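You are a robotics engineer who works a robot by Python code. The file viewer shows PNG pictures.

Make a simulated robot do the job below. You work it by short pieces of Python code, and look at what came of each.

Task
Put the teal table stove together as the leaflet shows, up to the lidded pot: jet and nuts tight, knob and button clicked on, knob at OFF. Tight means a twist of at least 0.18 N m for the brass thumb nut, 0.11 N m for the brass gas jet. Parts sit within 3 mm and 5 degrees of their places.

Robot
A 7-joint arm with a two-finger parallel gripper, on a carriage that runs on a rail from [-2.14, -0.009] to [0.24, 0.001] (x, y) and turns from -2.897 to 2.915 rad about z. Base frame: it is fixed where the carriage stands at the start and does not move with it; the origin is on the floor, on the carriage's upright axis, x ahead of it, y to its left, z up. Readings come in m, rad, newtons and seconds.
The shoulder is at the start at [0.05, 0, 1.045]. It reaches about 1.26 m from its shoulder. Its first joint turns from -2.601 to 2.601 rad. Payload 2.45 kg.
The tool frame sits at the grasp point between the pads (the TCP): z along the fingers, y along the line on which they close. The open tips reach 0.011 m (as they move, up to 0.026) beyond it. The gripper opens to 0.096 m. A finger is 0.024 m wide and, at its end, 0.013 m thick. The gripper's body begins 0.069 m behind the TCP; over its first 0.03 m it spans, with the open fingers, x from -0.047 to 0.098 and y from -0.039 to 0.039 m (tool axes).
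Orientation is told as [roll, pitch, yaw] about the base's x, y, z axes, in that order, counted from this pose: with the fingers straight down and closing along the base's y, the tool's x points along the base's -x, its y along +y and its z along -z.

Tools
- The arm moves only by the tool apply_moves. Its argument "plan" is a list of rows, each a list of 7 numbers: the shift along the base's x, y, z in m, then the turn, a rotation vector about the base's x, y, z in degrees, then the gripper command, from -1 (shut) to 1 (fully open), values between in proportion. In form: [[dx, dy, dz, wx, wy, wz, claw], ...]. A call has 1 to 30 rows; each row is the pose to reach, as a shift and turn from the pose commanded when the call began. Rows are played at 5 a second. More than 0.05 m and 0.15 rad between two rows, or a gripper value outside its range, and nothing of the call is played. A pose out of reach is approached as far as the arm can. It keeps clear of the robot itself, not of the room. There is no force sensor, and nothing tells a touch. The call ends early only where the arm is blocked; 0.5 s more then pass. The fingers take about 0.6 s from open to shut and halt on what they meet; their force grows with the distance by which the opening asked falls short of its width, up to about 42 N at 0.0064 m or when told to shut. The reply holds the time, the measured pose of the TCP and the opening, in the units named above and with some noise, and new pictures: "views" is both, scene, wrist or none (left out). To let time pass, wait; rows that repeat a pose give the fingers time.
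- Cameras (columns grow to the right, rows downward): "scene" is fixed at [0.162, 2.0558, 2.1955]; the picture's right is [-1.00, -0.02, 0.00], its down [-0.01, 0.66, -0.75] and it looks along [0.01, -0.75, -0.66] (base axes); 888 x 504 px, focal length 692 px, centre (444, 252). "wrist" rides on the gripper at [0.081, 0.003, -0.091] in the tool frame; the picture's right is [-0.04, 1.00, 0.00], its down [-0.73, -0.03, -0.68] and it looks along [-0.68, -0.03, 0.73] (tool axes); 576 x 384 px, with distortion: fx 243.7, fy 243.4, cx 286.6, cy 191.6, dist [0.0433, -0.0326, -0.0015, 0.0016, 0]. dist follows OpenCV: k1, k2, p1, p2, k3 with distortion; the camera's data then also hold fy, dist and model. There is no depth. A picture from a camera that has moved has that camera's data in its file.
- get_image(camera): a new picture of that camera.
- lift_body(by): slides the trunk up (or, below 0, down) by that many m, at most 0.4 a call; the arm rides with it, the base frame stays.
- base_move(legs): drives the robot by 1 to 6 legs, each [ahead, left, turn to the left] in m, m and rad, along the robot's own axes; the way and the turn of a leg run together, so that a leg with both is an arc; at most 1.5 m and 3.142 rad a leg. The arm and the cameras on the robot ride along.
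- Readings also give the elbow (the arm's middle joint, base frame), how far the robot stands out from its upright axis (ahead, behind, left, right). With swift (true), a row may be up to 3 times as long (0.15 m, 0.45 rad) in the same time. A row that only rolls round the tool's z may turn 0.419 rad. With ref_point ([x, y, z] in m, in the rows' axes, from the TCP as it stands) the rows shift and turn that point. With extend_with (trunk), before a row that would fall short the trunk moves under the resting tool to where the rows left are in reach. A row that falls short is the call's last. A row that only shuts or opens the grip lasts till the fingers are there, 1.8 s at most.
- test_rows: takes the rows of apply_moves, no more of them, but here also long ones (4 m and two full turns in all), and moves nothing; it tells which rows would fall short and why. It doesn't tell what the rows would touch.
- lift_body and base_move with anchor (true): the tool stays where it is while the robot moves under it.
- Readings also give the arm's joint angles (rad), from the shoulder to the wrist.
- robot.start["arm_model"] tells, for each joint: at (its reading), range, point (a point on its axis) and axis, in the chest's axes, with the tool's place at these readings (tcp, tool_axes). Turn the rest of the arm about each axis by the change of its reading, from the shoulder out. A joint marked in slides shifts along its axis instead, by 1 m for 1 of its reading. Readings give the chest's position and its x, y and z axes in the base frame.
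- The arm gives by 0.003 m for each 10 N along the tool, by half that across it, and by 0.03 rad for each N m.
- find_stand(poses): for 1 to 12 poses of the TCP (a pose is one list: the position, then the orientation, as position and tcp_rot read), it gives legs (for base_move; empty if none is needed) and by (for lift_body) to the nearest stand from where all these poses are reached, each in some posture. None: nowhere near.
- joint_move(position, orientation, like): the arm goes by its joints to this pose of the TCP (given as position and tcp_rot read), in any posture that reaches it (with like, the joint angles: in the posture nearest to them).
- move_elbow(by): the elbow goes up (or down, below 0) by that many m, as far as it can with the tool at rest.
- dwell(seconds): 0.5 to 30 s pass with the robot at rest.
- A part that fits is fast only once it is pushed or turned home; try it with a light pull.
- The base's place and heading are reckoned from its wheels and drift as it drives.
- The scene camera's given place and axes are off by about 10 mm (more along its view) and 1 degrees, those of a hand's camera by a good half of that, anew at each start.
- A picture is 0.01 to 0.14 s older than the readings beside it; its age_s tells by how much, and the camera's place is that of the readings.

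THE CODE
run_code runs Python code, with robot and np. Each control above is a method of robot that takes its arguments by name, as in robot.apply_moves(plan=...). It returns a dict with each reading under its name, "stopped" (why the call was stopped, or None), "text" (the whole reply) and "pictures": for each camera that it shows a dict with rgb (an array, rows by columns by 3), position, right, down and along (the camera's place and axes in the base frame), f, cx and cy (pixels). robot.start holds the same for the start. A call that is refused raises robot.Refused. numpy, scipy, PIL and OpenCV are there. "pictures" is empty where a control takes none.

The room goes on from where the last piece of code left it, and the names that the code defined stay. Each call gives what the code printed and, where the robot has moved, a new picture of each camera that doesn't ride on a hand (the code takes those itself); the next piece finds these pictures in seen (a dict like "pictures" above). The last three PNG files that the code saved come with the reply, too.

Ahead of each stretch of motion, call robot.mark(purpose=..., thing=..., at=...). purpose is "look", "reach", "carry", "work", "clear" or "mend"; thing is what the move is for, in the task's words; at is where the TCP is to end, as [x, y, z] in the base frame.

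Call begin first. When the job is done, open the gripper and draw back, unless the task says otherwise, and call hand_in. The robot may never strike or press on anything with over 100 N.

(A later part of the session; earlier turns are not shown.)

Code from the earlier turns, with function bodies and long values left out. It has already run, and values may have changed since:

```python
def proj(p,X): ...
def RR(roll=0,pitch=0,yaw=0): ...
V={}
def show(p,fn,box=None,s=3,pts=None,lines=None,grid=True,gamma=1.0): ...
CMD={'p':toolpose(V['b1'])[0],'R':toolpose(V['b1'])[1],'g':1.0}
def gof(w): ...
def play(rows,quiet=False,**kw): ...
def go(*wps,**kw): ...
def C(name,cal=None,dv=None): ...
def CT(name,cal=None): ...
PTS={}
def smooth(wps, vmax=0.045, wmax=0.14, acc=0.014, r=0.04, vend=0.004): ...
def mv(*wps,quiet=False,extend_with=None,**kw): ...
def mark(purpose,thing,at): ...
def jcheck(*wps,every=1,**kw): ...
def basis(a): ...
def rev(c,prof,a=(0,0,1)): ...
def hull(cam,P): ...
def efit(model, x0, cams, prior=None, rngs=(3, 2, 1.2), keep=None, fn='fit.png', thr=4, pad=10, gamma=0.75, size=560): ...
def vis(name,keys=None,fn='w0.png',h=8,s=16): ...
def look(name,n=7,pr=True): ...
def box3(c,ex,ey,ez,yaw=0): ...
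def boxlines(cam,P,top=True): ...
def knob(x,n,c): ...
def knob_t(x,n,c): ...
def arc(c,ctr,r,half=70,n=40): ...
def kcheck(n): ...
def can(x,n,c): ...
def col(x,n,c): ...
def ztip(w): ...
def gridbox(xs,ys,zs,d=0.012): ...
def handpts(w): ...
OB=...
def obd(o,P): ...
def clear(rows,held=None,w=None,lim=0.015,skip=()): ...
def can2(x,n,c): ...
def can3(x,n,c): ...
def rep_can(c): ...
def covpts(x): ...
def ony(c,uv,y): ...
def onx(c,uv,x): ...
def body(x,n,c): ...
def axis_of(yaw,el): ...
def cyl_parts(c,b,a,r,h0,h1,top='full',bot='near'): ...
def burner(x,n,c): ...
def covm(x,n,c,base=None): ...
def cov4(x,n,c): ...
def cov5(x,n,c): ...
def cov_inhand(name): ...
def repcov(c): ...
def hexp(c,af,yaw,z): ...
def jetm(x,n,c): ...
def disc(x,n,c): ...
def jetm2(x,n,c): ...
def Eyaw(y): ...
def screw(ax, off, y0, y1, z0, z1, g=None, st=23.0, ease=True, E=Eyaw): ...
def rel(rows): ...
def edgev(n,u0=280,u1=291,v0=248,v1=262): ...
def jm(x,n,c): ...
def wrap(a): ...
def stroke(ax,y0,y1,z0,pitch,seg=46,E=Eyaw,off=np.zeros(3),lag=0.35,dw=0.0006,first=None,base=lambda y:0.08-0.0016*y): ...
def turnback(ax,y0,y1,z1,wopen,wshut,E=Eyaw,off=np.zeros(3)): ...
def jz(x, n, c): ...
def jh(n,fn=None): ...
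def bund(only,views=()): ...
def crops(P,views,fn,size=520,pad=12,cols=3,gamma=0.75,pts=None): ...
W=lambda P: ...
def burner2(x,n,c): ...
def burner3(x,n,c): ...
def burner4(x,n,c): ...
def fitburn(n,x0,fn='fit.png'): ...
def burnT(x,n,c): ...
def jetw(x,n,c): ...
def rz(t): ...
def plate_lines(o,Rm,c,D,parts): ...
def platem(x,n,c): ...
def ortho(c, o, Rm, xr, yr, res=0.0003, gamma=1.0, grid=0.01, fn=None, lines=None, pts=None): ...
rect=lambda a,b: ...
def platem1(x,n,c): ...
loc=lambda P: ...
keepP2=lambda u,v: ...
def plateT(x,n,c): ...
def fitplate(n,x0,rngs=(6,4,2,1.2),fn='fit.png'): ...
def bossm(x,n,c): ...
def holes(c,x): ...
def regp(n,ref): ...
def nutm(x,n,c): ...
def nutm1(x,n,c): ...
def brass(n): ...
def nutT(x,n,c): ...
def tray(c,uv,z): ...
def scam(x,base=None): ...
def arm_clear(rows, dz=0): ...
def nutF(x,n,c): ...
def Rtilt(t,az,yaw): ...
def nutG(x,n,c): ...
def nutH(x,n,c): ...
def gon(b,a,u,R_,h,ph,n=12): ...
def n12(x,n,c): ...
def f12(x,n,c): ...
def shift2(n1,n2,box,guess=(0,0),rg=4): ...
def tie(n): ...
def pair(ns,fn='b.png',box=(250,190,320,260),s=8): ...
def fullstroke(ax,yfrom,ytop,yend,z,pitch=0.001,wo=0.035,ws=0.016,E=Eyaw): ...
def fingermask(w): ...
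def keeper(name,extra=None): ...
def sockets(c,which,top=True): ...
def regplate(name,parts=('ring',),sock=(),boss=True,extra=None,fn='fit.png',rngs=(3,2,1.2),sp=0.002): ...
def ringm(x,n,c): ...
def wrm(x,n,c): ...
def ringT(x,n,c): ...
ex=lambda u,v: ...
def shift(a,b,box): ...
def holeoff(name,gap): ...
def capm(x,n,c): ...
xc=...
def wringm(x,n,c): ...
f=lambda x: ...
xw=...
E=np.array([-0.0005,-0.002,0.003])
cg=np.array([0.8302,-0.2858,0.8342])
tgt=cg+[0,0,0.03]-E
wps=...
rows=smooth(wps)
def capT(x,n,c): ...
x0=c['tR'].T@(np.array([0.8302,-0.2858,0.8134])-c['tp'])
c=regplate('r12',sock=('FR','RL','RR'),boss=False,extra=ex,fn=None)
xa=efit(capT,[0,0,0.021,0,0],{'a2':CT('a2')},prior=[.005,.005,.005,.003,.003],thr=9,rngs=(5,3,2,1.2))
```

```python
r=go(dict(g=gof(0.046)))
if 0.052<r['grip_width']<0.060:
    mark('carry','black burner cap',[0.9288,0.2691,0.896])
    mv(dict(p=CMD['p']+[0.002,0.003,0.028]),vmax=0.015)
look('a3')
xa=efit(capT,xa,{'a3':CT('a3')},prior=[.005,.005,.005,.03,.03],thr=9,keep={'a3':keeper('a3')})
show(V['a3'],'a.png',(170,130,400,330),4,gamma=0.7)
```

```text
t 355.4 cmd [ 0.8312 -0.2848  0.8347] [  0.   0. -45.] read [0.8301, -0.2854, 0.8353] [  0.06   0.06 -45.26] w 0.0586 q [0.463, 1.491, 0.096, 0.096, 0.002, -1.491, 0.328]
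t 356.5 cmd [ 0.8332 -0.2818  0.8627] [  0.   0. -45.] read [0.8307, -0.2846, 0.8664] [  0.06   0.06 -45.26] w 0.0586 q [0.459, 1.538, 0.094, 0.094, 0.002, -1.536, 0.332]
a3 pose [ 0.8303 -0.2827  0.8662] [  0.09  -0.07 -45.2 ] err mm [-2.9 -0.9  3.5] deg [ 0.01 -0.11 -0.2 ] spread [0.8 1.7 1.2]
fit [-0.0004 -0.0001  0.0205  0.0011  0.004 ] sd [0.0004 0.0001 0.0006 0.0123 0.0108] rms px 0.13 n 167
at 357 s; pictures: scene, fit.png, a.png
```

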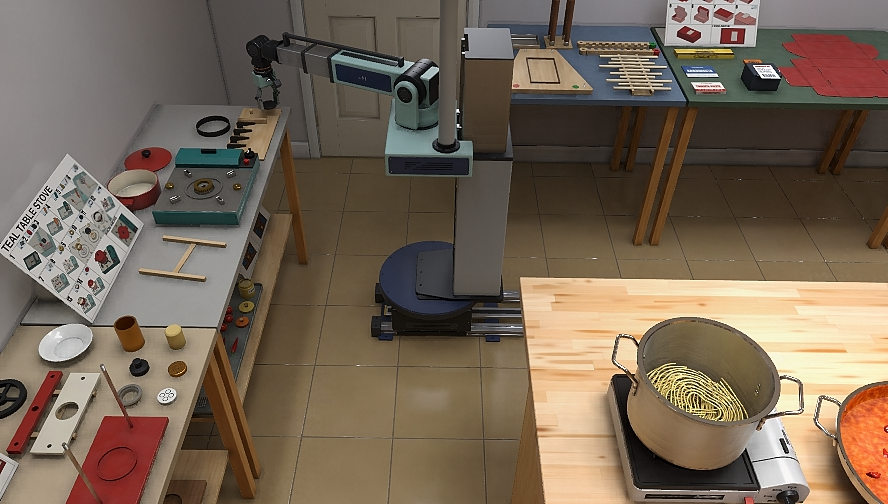

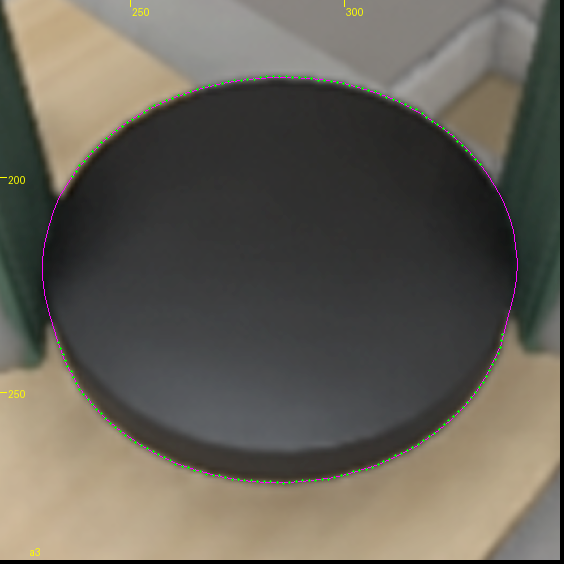

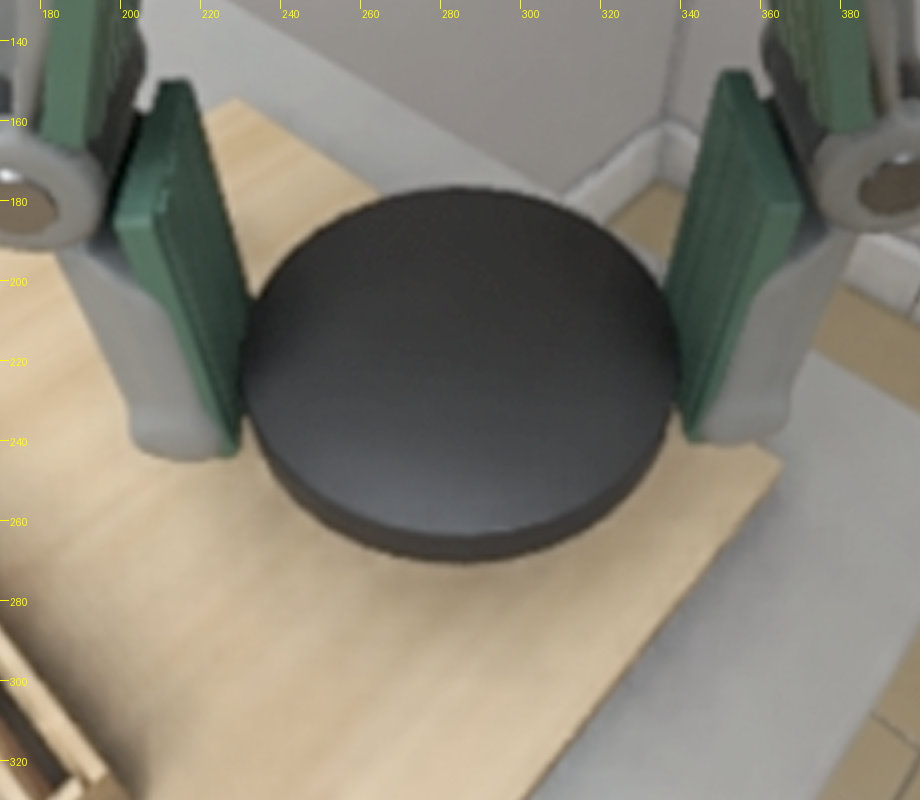

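```python
OB.pop('cap',None)
Rg=CMD['R']
held=np.vstack([rev(xa[:3],[(0.029,0),(0.029,0.007)],(0,0,-1)),rev(xa[:3],[(0.018,-0.007)],(0,0,-1))])
E=np.array([-0.0003,-0.0015,0.003])
tgt=PTS['bring']+[0,0,0.017]-Rg@xa[:3]-E
wps=[dict(p=[0.85,-0.22,0.93],r=0.05),dict(p=[0.90,0.10,0.958],r=0.06),dict(p=tgt+[0,0,0.035],r=0.03),dict(p=tgt)]
rows=smooth(wps,acc=0.01); clear(rows,held=held,w=0.058,lim=0.025); jcheck(*wps)
play(rows); look('a4')
c=regplate('a4',sock=('FR','RL','RR'),boss=False,extra=ex,fn=None)
xa=efit(capT,xa,{'a4':CT('a4')},prior=[.005,.005,.005,.02,.02],thr=9,keep={'a4':keeper('a4')},fn=None)
b=c['tp']+c['tR']@xa[:3]; print('cap underside',b,(b-PTS['bring'])*1e3)
show(V['a4'],'a.png',(170,130,400,330),4,gamma=0.7,lines=ringm([0.9288,0.2691,0.029,0.0185,0.0138,0.8613],'a4',c))
```

```text
clearance mm (row of 18): {'held:bring': (9.6, 17), 'bring': (15.2, 17), 'held:boss': (17.9, 17), 'held:ring': (23.1, 17), 'held:burner': (23.6, 17)}
17 rows; min [-0.37  1.56  0.09  0.09  0.   -1.67  0.36] max [ 0.43  1.67  0.14  0.14  0.   -1.56  1.16] end [-0.37  1.6   0.14  0.14  0.   -1.6   1.16] OK max step [0.07 0.04 0.01 0.01 0.   0.04 0.07]
t 360.6 cmd [0.9289 0.271  0.9096] [  0.   0. -45.] read [0.93, 0.269, 0.9136] [  0.06   0.06 -45.26] w 0.0586 q [-0.372, 1.607, 0.136, 0.136, 0.0, -1.604, 1.162]
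a4 pose [0.9297 0.2701 0.9138] [  0.11  -0.03 -45.2 ] err mm [ 0.8 -0.9  4.2] deg [ 0.06 -0.1  -0.2 ] spread [0.2 0.2 1.8]
fit [-0.      0.      0.0004  0.0007 -0.0006  0.0019] sd [0.0011 0.0011 0.0011 0.0001 0.0001 0.0002] rms px 0.51 n 464
tp [0.9304 0.2695 0.9157] err [ 1.5 -1.4  6.1]
fit [-0.0003 -0.0001  0.0204  0.0045  0.0038] sd [0.0004 0.0002 0.0006 0.0129 0.011 ] rms px 0.21 n 141
cap underside [0.9305 0.2692 0.8953] [ 1.7396  0.1324 20.152 ]
at 361 s; pictures: scene, a.png
```

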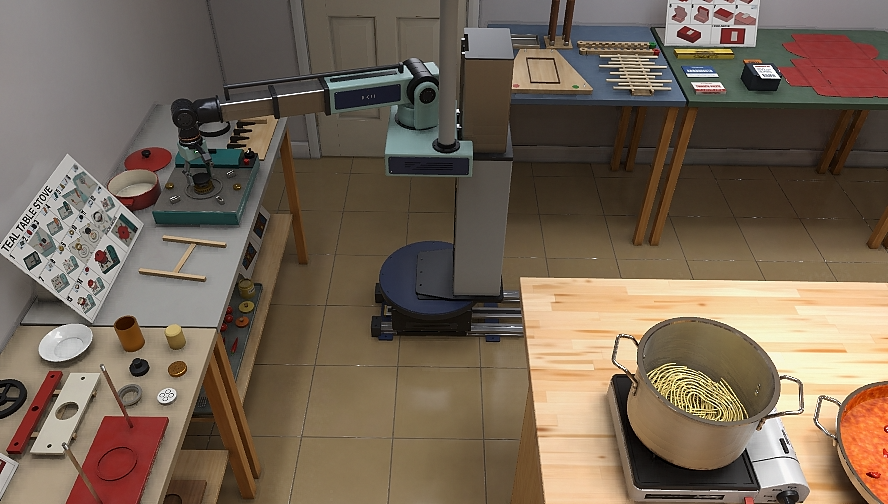

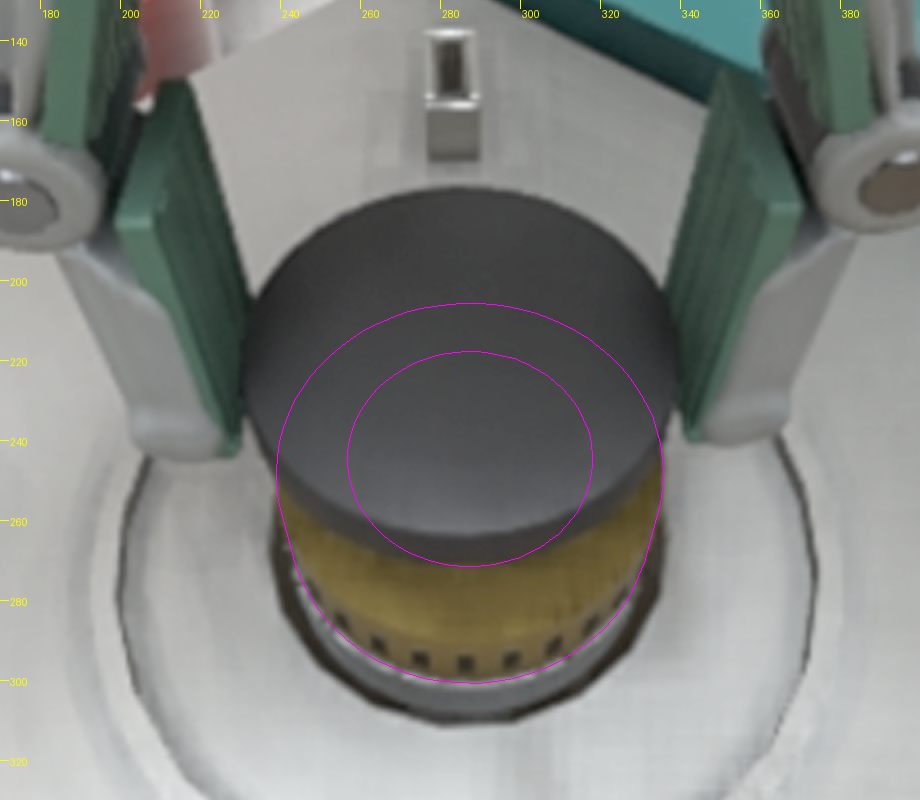

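```python
def capchk(n):
    global xa
    look(n,pr=False)
    c=regplate(n,sock=('FR','RL','RR'),boss=False,extra=ex,fn=None)
    xa=efit(capT,xa,{n:CT(n)},prior=[.005,.005,.005,.02,.02],thr=9,keep={n:keeper(n,lambda u,v:v<215 or abs(u-285)<40)},fn=None)
    b=c['tp']+c['tR']@xa[:3]; print('cap underside',b,((b-PTS['bring'])*1e3).round(2))
    show(V[n],'a.png',(210,160,360,310),6,gamma=0.7,lines=ringm([0.9288,0.2691,0.029,0.0185,0.0138,0.8613],n,c)[:1]); return c,b
mv(dict(p=CMD['p']+[-0.0003,0.0003,-0.007]),vmax=0.004)
c,b=capchk('a5')
```

```text
t 361.4 cmd [0.9286 0.2713 0.9026] [  0.   0. -45.] read [0.9289, 0.2683, 0.9065] [  0.06   0.06 -45.26] w 0.0586 q [-0.372, 1.595, 0.136, 0.136, 0.0, -1.593, 1.162]
fit [ 0.0002  0.0001 -0.0012  0.0004 -0.      0.0006] sd [0.0014 0.0012 0.0012 0.0001 0.0001 0.0002] rms px 0.51 n 520
tp [0.9299 0.2696 0.9061] err [ 1.3 -1.7  3.5]
fit [-0.0003 -0.0001  0.0203  0.0036  0.0039] sd [0.0005 0.0002 0.0007 0.0144 0.0113] rms px 0.19 n 130
cap underside [0.93   0.2693 0.8858] [ 1.23  0.23 10.66]
at 361 s; pictures: scene, a.png
```

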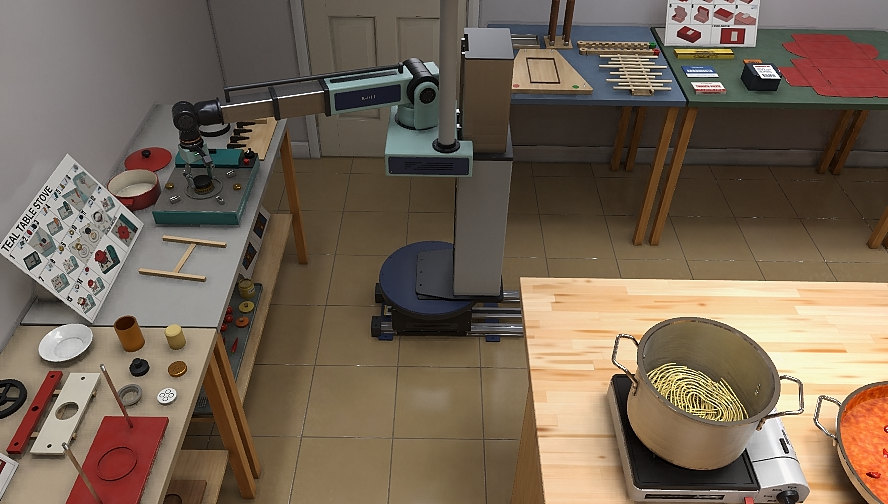

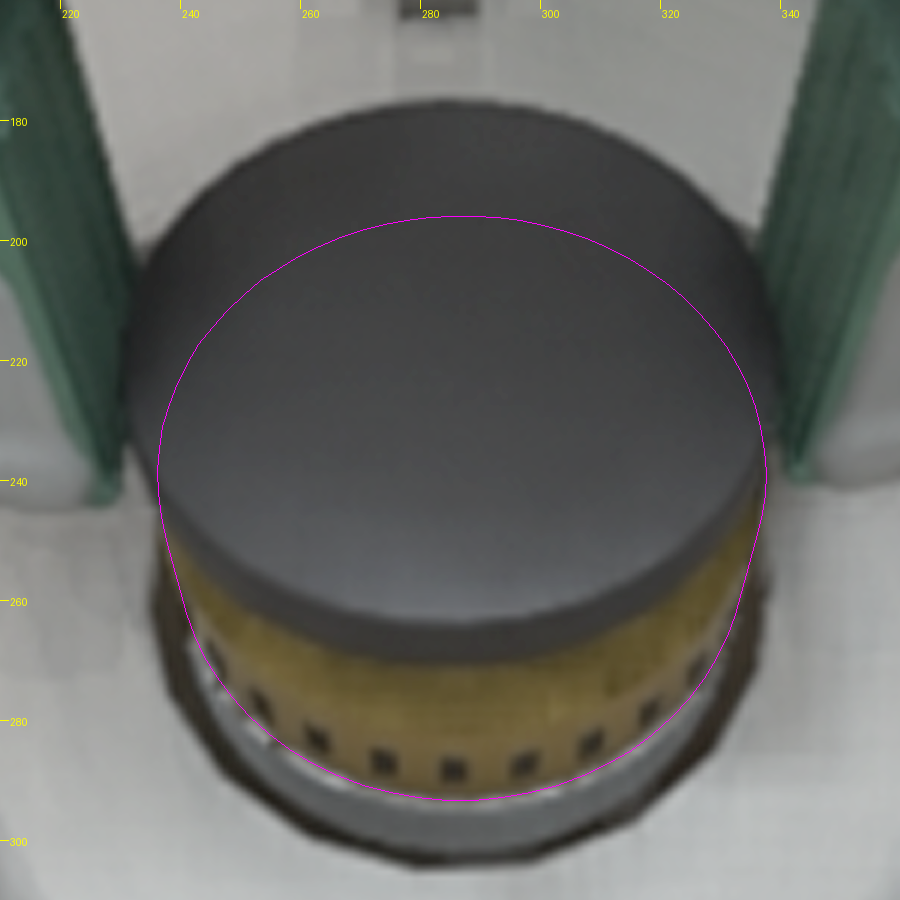

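```python
go(dict(p=CMD['p']+[-0.0009,-0.0001,-0.0015]))
c,b=capchk('a6')
```

```text
t 362.0 cmd [0.9277 0.2712 0.9011] [  0.   0. -45.] read [0.928, 0.2673, 0.9058] [  0.06   0.06 -45.26] w 0.0586 q [-0.372, 1.595, 0.134, 0.134, 0.0, -1.592, 1.162]
fit [ 0.0001  0.0003 -0.004   0.001   0.0002  0.0011] sd [0.0011 0.0016 0.0013 0.0001 0.0001 0.0002] rms px 0.65 n 480
tp [0.928  0.2688 0.9062] err [ 0.3 -2.4  5.1]
fit [-0.0002 -0.0001  0.0203  0.0024  0.0029] sd [0.0005 0.0002 0.0008 0.0148 0.0112] rms px 0.17 n 130
cap underside [0.9281 0.2686 0.8859] [-0.7  -0.52 10.78]
at 362 s; pictures: scene, a.png
```

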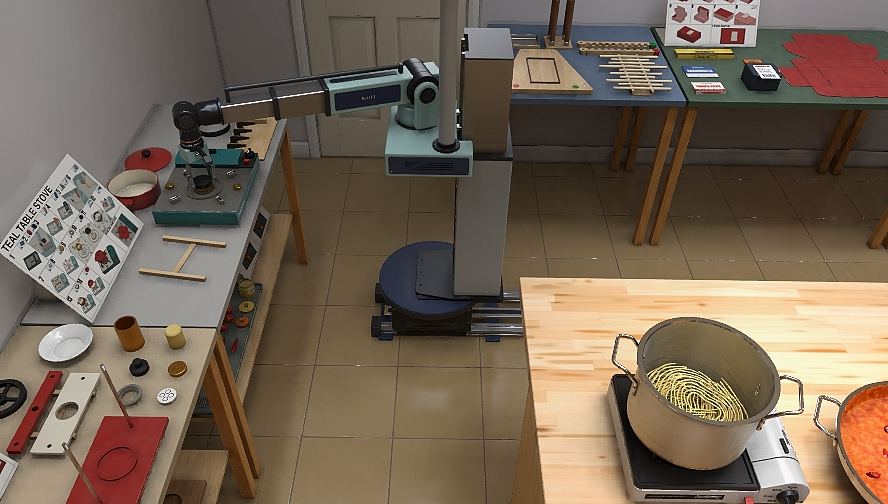

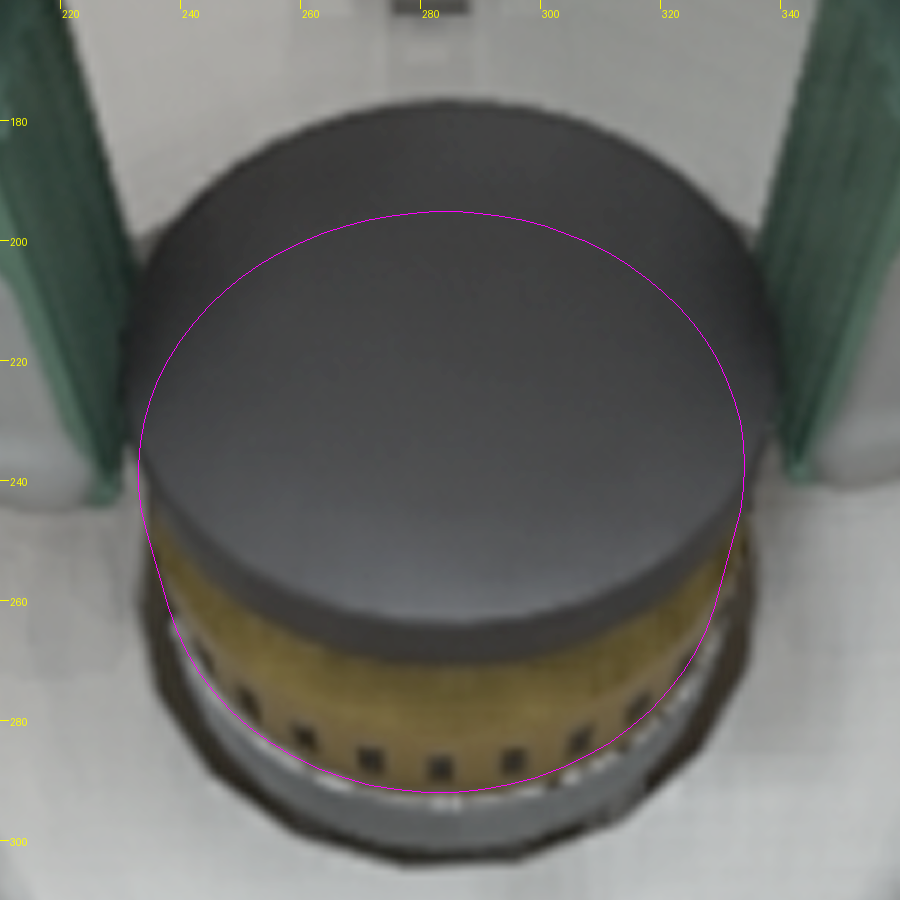

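```python
mv(dict(p=CMD['p']+[0.0004,0.0004,-0.0055]),vmax=0.003)
c,b=capchk('a7')
```

```text
t 362.7 cmd [0.9281 0.2716 0.8956] [  0.   0. -45.] read [0.9277, 0.2705, 0.9002] [  0.06   0.06 -45.26] w 0.0586 q [-0.374, 1.588, 0.136, 0.136, 0.0, -1.585, 1.164]
fit [ 0.0039 -0.0001 -0.0013  0.0003 -0.0009  0.0011] sd [0.0031 0.0012 0.0016 0.0001 0.0002 0.0002] rms px 0.64 n 476
tp [0.9285 0.2707 0.9009] err [ 0.5 -0.8  5.4]
fit [-0.0002 -0.0001  0.0202  0.0001  0.0055] sd [0.0006 0.0002 0.0008 0.0151 0.0125] rms px 0.25 n 119
cap underside [0.9287 0.2706 0.8807] [-0.13  1.5   5.63]
at 363 s; pictures: scene, a.png
```

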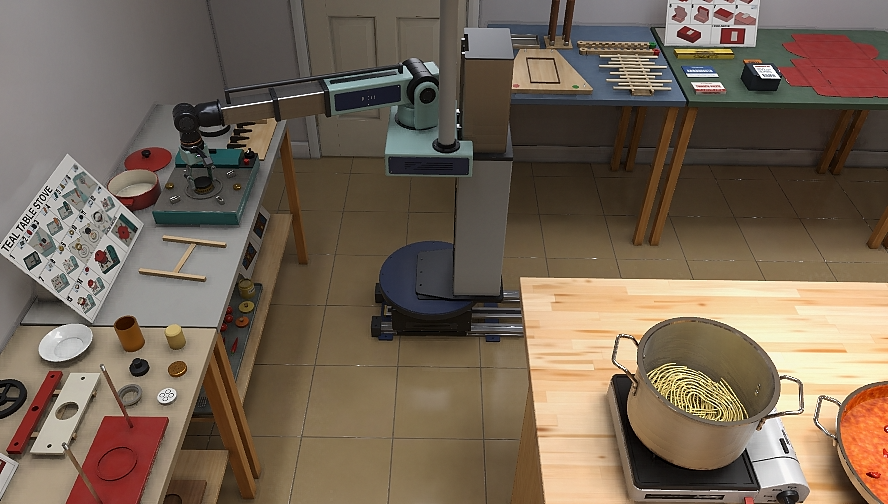

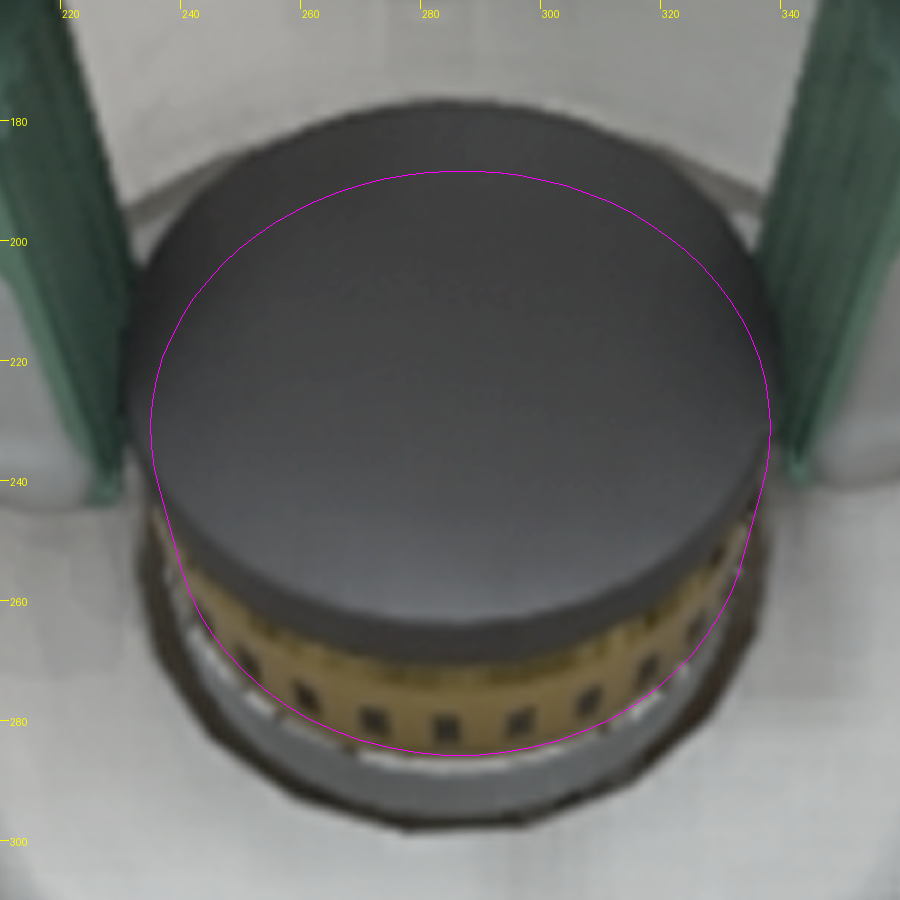

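```python
def ringarc(x,n,c):
    return [proj(c,np.c_[x[0]+0.029*np.cos(np.radians(np.linspace(-62,62,50))),x[1]+0.029*np.sin(np.radians(np.linspace(-62,62,50))),np.full(50,x[2])])]
for n in ['a4','a5','a6','a7']:
    c=C(n); x0=c['tR'].T@(np.array([0.9288,0.2691,0.8613])-c['tp'])
    x=efit(ringarc,x0,{n:CT(n)},prior=[.005,.005,.0001],thr=4,fn='b.png' if n=='a7' else None); print(n,(x0*1e3).round(2),(x*1e3).round(2),'world',c['tp']+c['tR']@x)
pair(['a5','a6','a7'],'c.png',box=(225,230,345,305),s=4)
```

```text
fit [ 0.0005 -0.0013  0.0544] sd [0.0001 0.0002 0.0001] rms px 0.24 n 72
a4 [ 0.83 -1.5  54.36] [ 0.47 -1.34 54.36] world [0.9292 0.2689 0.8613]
fit [ 0.0002 -0.001   0.0448] sd [0.0001 0.0002 0.0001] rms px 0.26 n 71
a5 [ 0.45 -1.17 44.8 ] [ 0.24 -0.97 44.8 ] world [0.9291 0.2691 0.8613]
fit [-0.      0.0001  0.0449] sd [0.0001 0.0002 0.0001] rms px 0.25 n 74
a6 [-0.34  0.72 44.86] [-0.04  0.09 44.86] world [0.9281 0.2689 0.8613]
fit [-0.001  -0.0005  0.0396] sd [0.0001 0.0002 0.0001] rms px 0.34 n 73
a7 [-1.42 -1.14 39.6 ] [-1.02 -0.49 39.6 ] world [0.929  0.2698 0.8613]
at 363 s; pictures: b.png, c.png
```

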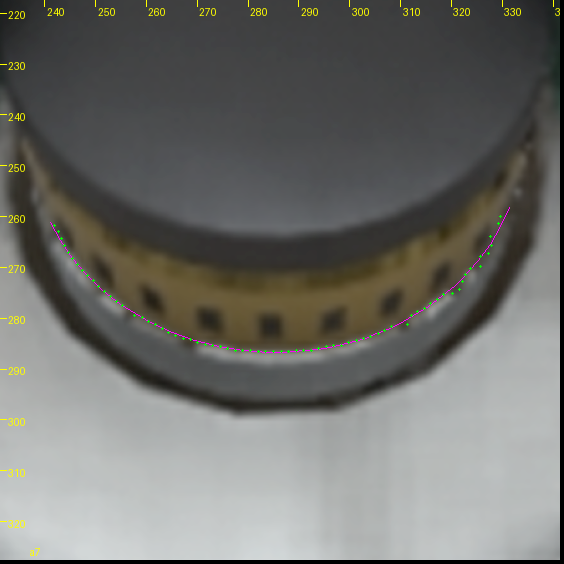

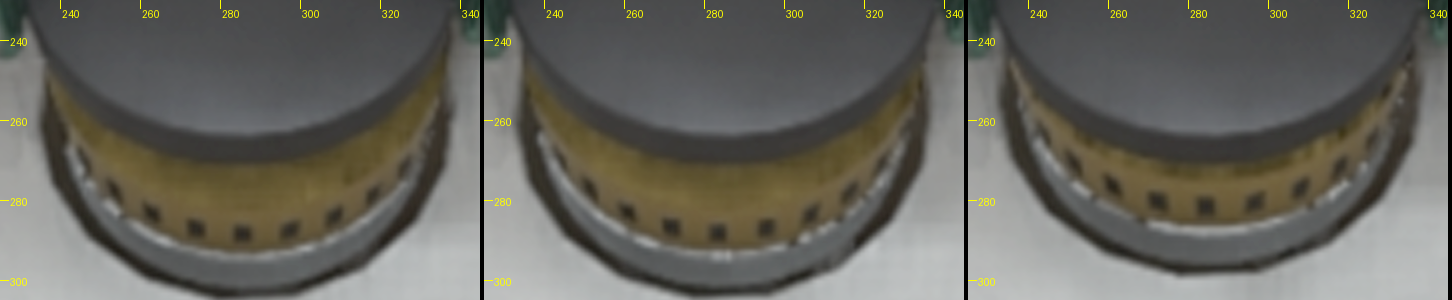

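```python
mv(dict(p=CMD['p']+[0.0,-0.0002,-0.003]),vmax=0.003)
c,b=capchk('a8')
n='a8'; x0=c['tR'].T@(np.array([0.9288,0.2691,0.8613])-c['tp'])
x=efit(ringarc,x0,{n:CT(n)},prior=[.005,.005,.0001],thr=4,fn=None); print(n,(x0*1e3).round(2),(x*1e3).round(2),'world',c['tp']+c['tR']@x)
```

```text
t 363.2 cmd [0.9281 0.2714 0.8926] [  0.   0. -45.] read [0.9275, 0.2694, 0.8982] [  0.11  -0.06 -45.26] w 0.0586 q [-0.374, 1.585, 0.134, 0.134, 0.0, -1.58, 1.164]
fit [ 0.0004  0.0001 -0.      0.001  -0.0004  0.0003] sd [0.0017 0.0012 0.0009 0.0001 0.0001 0.0002] rms px 0.49 n 531
tp [0.9276 0.2701 0.8979] err [-0.4 -1.2  5.3]
fit [-0.001  -0.0001  0.0211  0.0298  0.0054] sd [0.0007 0.0002 0.001  0.0241 0.0121] rms px 0.43 n 133
cap underside [0.9284 0.2694 0.8768] [-0.39  0.28  1.68]
fit [-0.0017  0.0001  0.0366] sd [0.0001 0.0002 0.0001] rms px 0.31 n 76
a8 [-1.48 -0.08 36.58] [-1.67  0.08 36.58] world [0.929  0.2691 0.8613]
at 363 s; pictures: scene, a.png
```

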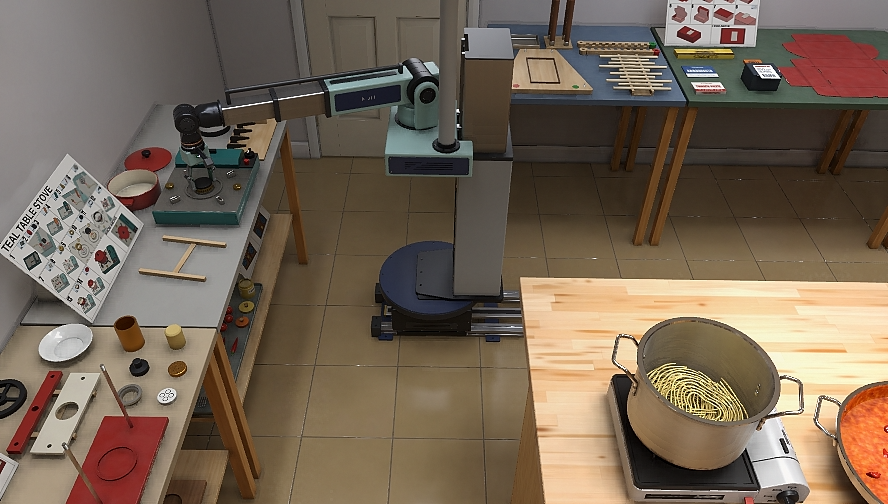

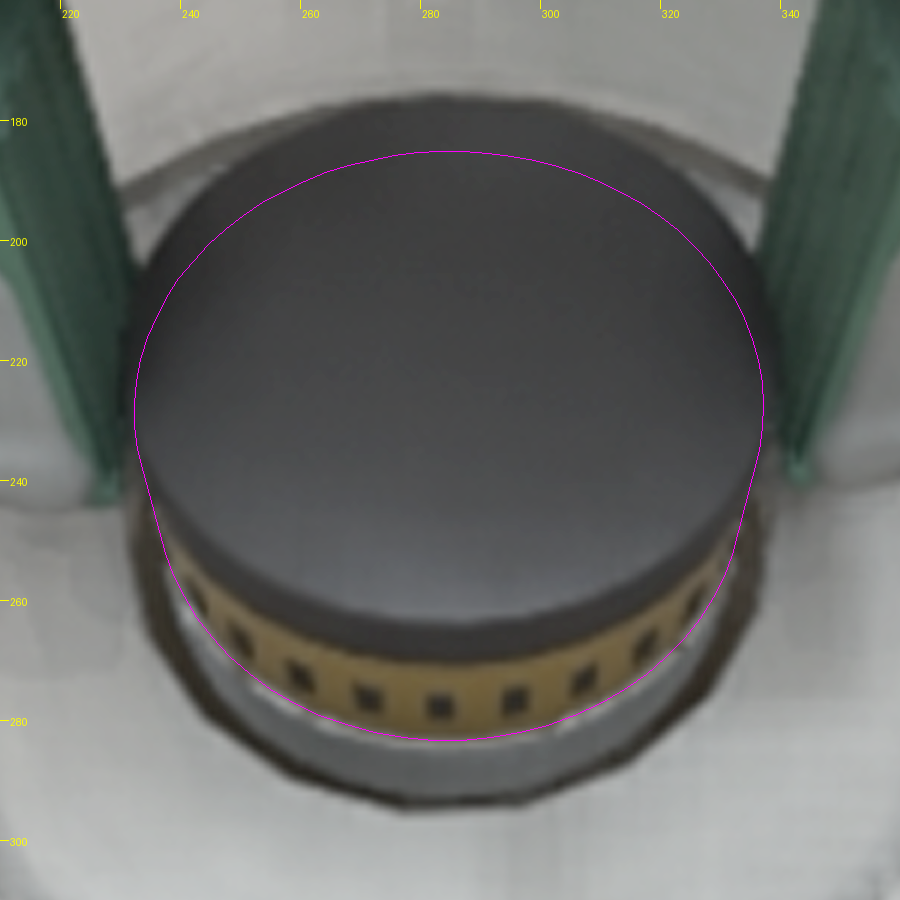

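```python
go(dict(p=CMD['p']+[0,0,-0.0015]))
mark('clear','black burner cap',CMD['p']+[0,0,0.05])
go(dict(g=gof(0.074)))
look('a9')
c=regplate('a9',sock=('FR','RL','RR'),boss=False,extra=ex,fn=None)
xa=efit(capT,[-0.0005,0,0.021,0,0],{'a9':CT('a9')},prior=[.005,.005,.005,.01,.01],thr=9,fn='b.png')
b=c['tp']+c['tR']@xa[:3]; print('cap underside',b,((b-PTS['bring'])*1e3).round(2))
show(V['a9'],'a.png',(210,160,360,310),6,gamma=0.7)
```

```text
t 363.6 cmd [0.9281 0.2714 0.8911] [  0.   0. -45.] read [0.9274, 0.2691, 0.8981] [  0.4    0.06 -45.03] w 0.0586 q [-0.372, 1.585, 0.134, 0.134, 0.002, -1.578, 1.162]
t 364.4 cmd [0.9281 0.2714 0.8911] [  0.   0. -45.] read [0.9281, 0.268, 0.8933] [  0.11   0.34 -45.09] w 0.0742 q [-0.37, 1.58, 0.134, 0.134, 0.005, -1.58, 1.159]
a9 pose [0.9267 0.2691 0.8935] [  0.13   0.33 -45.11] err mm [-1.4 -2.3  2.5] deg [ 0.32  0.14 -0.11] spread [1.8 1.8 2.3]
fit [ 0.0025  0.0006 -0.0012  0.001  -0.0007 -0.0001] sd [0.003  0.002  0.0014 0.0001 0.0001 0.0002] rms px 0.51 n 590
tp [0.9276 0.2684 0.8934] err [-0.4 -3.   2.4]
fit [0.0004 0.0006 0.0164 0.0173 0.0068] sd [0.0003 0.0001 0.0004 0.0118 0.0112] rms px 0.38 n 206
cap underside [0.9277 0.2693 0.877 ] [-1.07  0.18  1.91]
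at 364 s; pictures: scene, b.png, a.png
```

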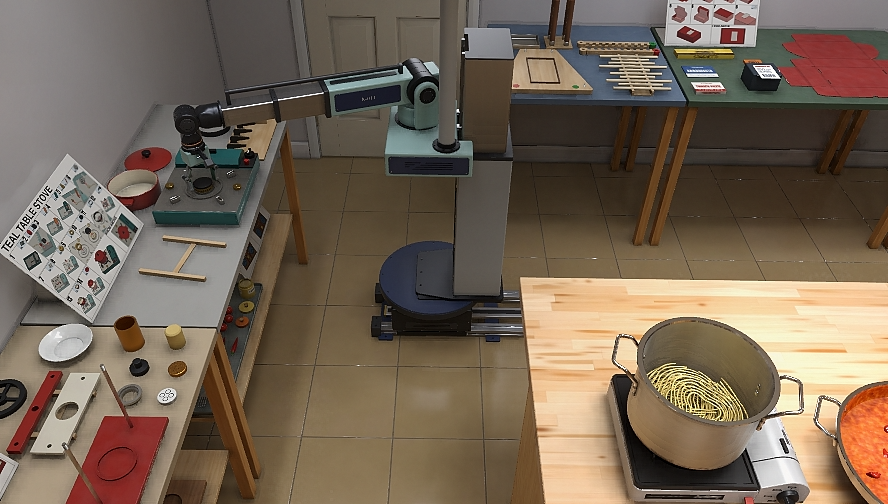

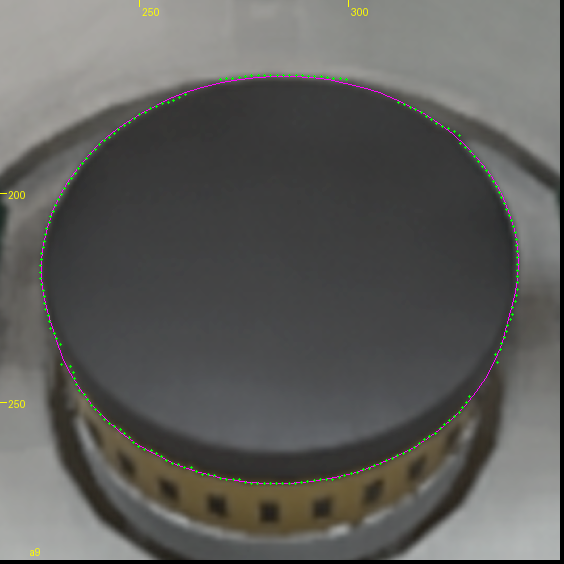

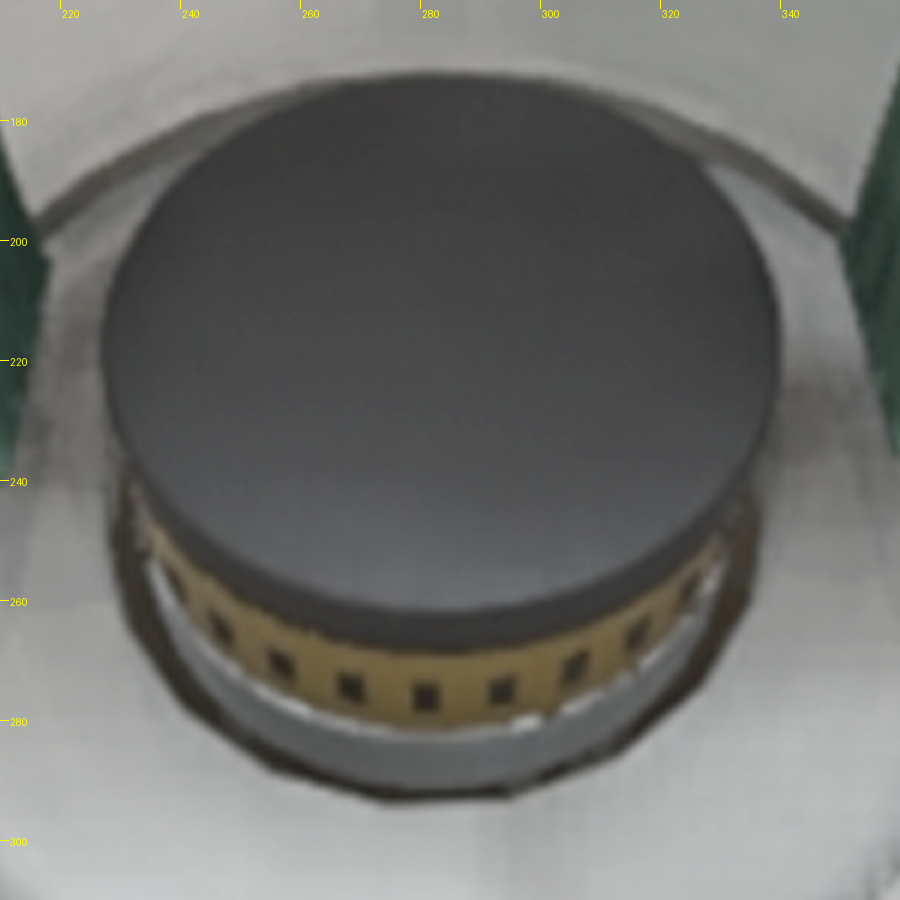

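```python
OB['cap']=('c',0.9282,0.27,0.0295,0.884)
Rw=RR(0,0,0); E=np.array([-0.001,-0.0015,0.002])
wg=np.array([1.0251,-0.1858+0.0592,0.8323])
tgt=wg+[0,0,0.028]-E
wps=[dict(p=CMD['p']+[0,0,0.05],r=0.03),dict(p=[0.985,0.06,0.955],R=RR(0,0,-15),g=gof(0.04),r=0.06),dict(p=tgt+[0,0.005,0.04],R=Rw,g=gof(0.024),r=0.04),dict(p=tgt)]
rows=smooth(wps,acc=0.012); clear(rows,lim=0.02); jcheck(*wps)
mark('reach','black wind ring',wg)
play(rows); look('w1')
c=C('w1'); 
x=efit(lambda x,n,cc: wringm([x[0],x[1],x[2],x[3],x[4]],n,cc),xw,{'w1':c},prior=[.003,.003,.0005,.0005,.0005],keep={'w1':keeper('w1')},thr=9,size=800,rngs=(4,2,1.2)); print((x-xw)*1e3)
show(V['w1'],'a.png',None,2)
```

```text
clearance mm (row of 15): {'bring': (11.4, 0), 'cap': (6.9, 0), 'wring': (16.0, 14)}
14 rows; min [-0.38  1.53  0.14  0.14  0.   -1.66 -0.16] max [ 0.16  1.66  0.16  0.16  0.   -1.53  1.16] end [ 0.16  1.53  0.16  0.16  0.   -1.53 -0.16] OK max step [0.06 0.04 0.01 0.01 0.   0.04 0.16]
t 367.8 cmd [ 1.0261 -0.1251  0.8583] [ 0.  0. -0.] read [1.0235, -0.1277, 0.8609] [ 0.    0.23 -0.23] w 0.0243 q [0.168, 1.539, 0.164, 0.164, 0.002, -1.543, -0.162]
w1 pose [ 1.0236 -0.1264  0.8616] [ 0.1  0.2 -0.2] err mm [-2.5 -1.3  3.3] deg [ 0.1   0.2  -0.21] spread [1.  1.4 2.9]
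fit [ 1.0256 -0.1856  0.0606  0.0195  0.0574] sd [0.0001 0.0001 0.0001 0.0003 0.0001] rms px 0.22 n 516
[ 0.5391  0.2137 -0.1813  0.1305 -0.2344]
at 368 s; pictures: scene, fit.png, a.png
```

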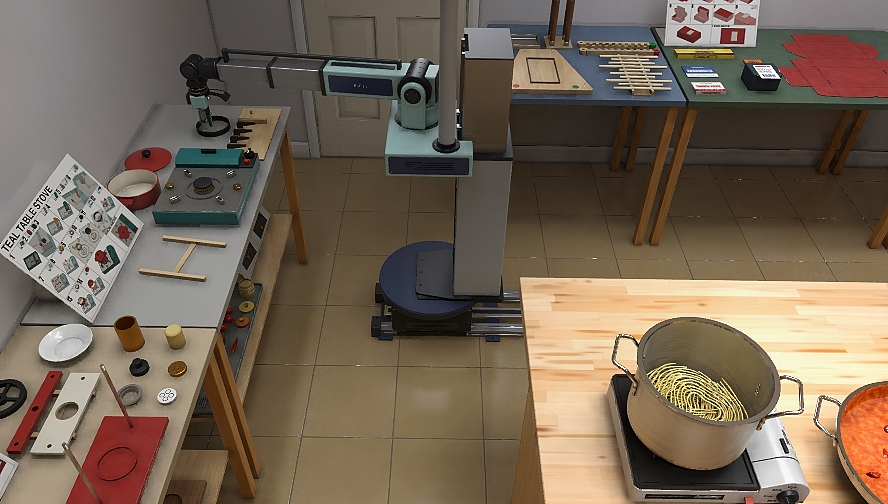

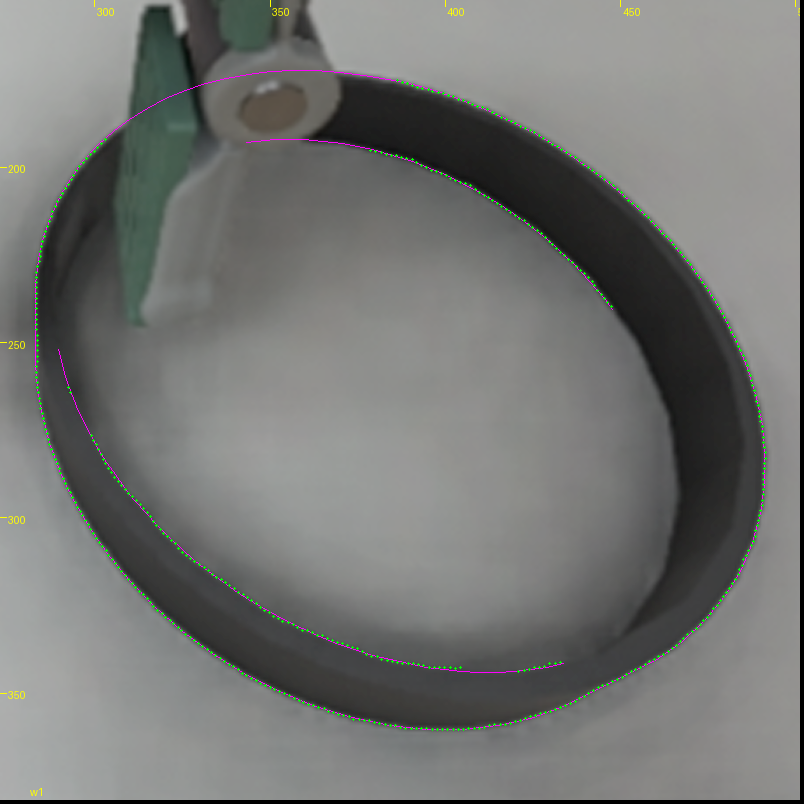

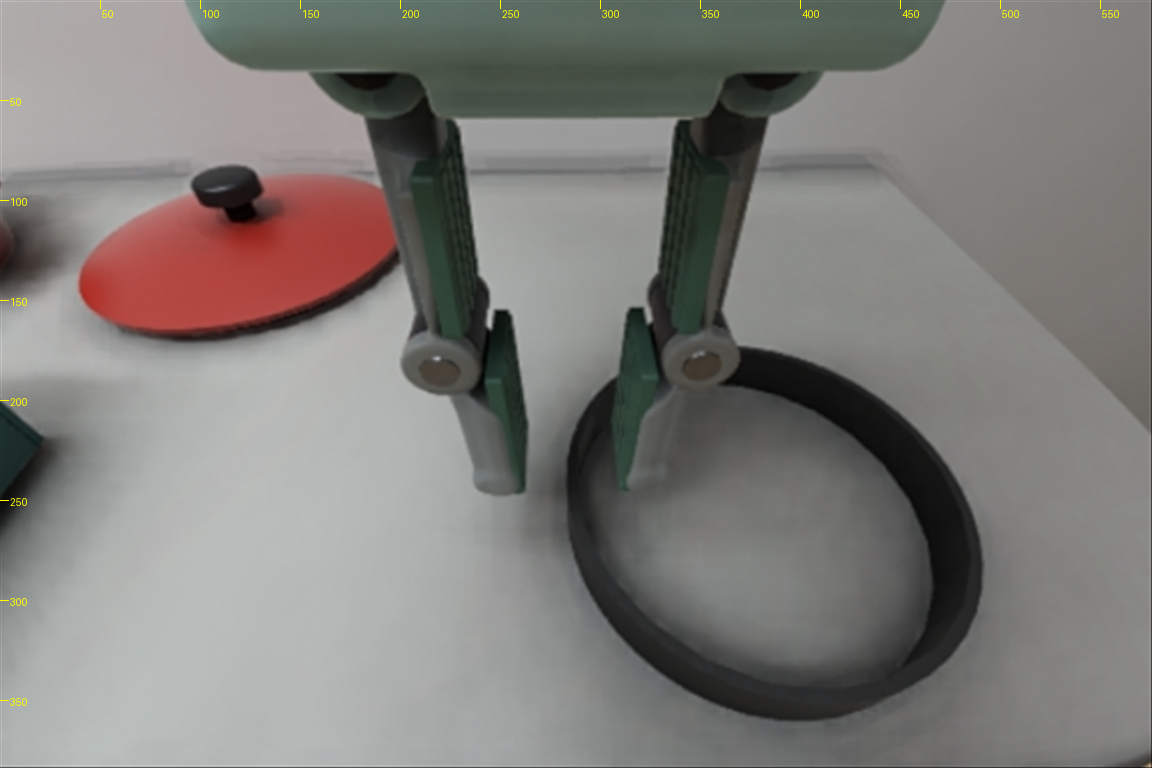

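```python
def wringT(x,n,c,Ro=0.0606,Ri=0.0574,h=0.0196):
    a=np.array([np.sin(x[3]),np.sin(x[4]),-1]); a/=np.linalg.norm(a); b=np.array(x[:3])
    u=c['position']-b; u-=a*(u@a); u/=np.linalg.norm(u); v=np.cross(a,u)
    ci=lambda r,z,a0,a1: proj(c,b+a*z+r*(np.outer(np.cos(np.radians(np.linspace(a0,a1,40))),u)+np.outer(np.sin(np.radians(np.linspace(a0,a1,40))),v)))
    return [hull(c,rev(b,[(Ro,0),(Ro,h)],a)),ci(Ri,h,-40,40),ci(Ri,0,135,225)]
mv(dict(p=CMD['p']+[0.001,-0.0005,-0.0285]),vmax=0.015)
look('w2')
c=C('w2'); x0=c['tR'].T@(np.array([1.0256,-0.1856,0.7993])-c['tp'])
xwT=efit(wringT,[*x0,0,0],{'w2':CT('w2')},prior=[.004,.004,.004,.01,.01],keep={'w2':keeper('w2')},thr=9,rngs=(4,2,1.2),fn=None)
if abs(xwT[0])<0.003 and abs(xwT[1]+0.0584)<0.003 and 0.031<xwT[2]<0.036:
    r=go(dict(g=-1))
    mark('carry','black wind ring',[0.9282,0.3285,0.89])
    mv(dict(p=CMD['p']+[0,0.002,0.026]),vmax=0.012)
    look('w3')
    xwT=efit(wringT,xwT,{'w3':CT('w3')},prior=[.004,.004,.004,.05,.05],keep={'w3':keeper('w3')},thr=9,rngs=(6,4,2,1.2),size=800)
    show(V['w3'],'a.png',None,2)
```

```text
t 368.9 cmd [ 1.0271 -0.1256  0.8298] [ 0.  0. -0.] read [1.0264, -0.1289, 0.8314] [ 0.    0.23 -0.23] w 0.0243 q [0.169, 1.501, 0.166, 0.166, 0.002, -1.504, -0.162]
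w2 pose [ 1.0261 -0.1282  0.8316] [ 0.05  0.16 -0.26] err mm [-1.  -2.6  1.8] deg [ 0.05  0.16 -0.26] spread [1.  1.  2.2]
fit [ 0.0005 -0.0578  0.0317  0.0011  0.0038] sd [0.0001 0.0001 0.0001 0.0022 0.0025] rms px 0.23 n 595
t 369.6 cmd [ 1.0271 -0.1256  0.8298] [ 0.  0. -0.] read [1.025, -0.129, 0.8324] [ 0.11  0.23 -0.23] w 0.0042 q [0.169, 1.501, 0.166, 0.166, 0.002, -1.504, -0.164]
t 370.6 cmd [ 1.0271 -0.1236  0.8558] [ 0.  0. -0.] read [1.029, -0.1276, 0.8589] [ 0.11  0.23 -0.23] w 0.0042 q [0.168, 1.534, 0.166, 0.166, 0.003, -1.538, -0.162]
w3 pose [ 1.0276 -0.1271  0.8581] [ 0.14  0.19 -0.17] err mm [ 0.5 -3.5  2.3] deg [ 0.14  0.19 -0.18] spread [2.6 1.1 2.3]
fit [ 0.0001 -0.0588  0.0323  0.0016  0.003 ] sd [0.0001 0.0002 0.0002 0.0021 0.0027] rms px 0.22 n 592
at 371 s; pictures: scene, fit.png, a.png
```

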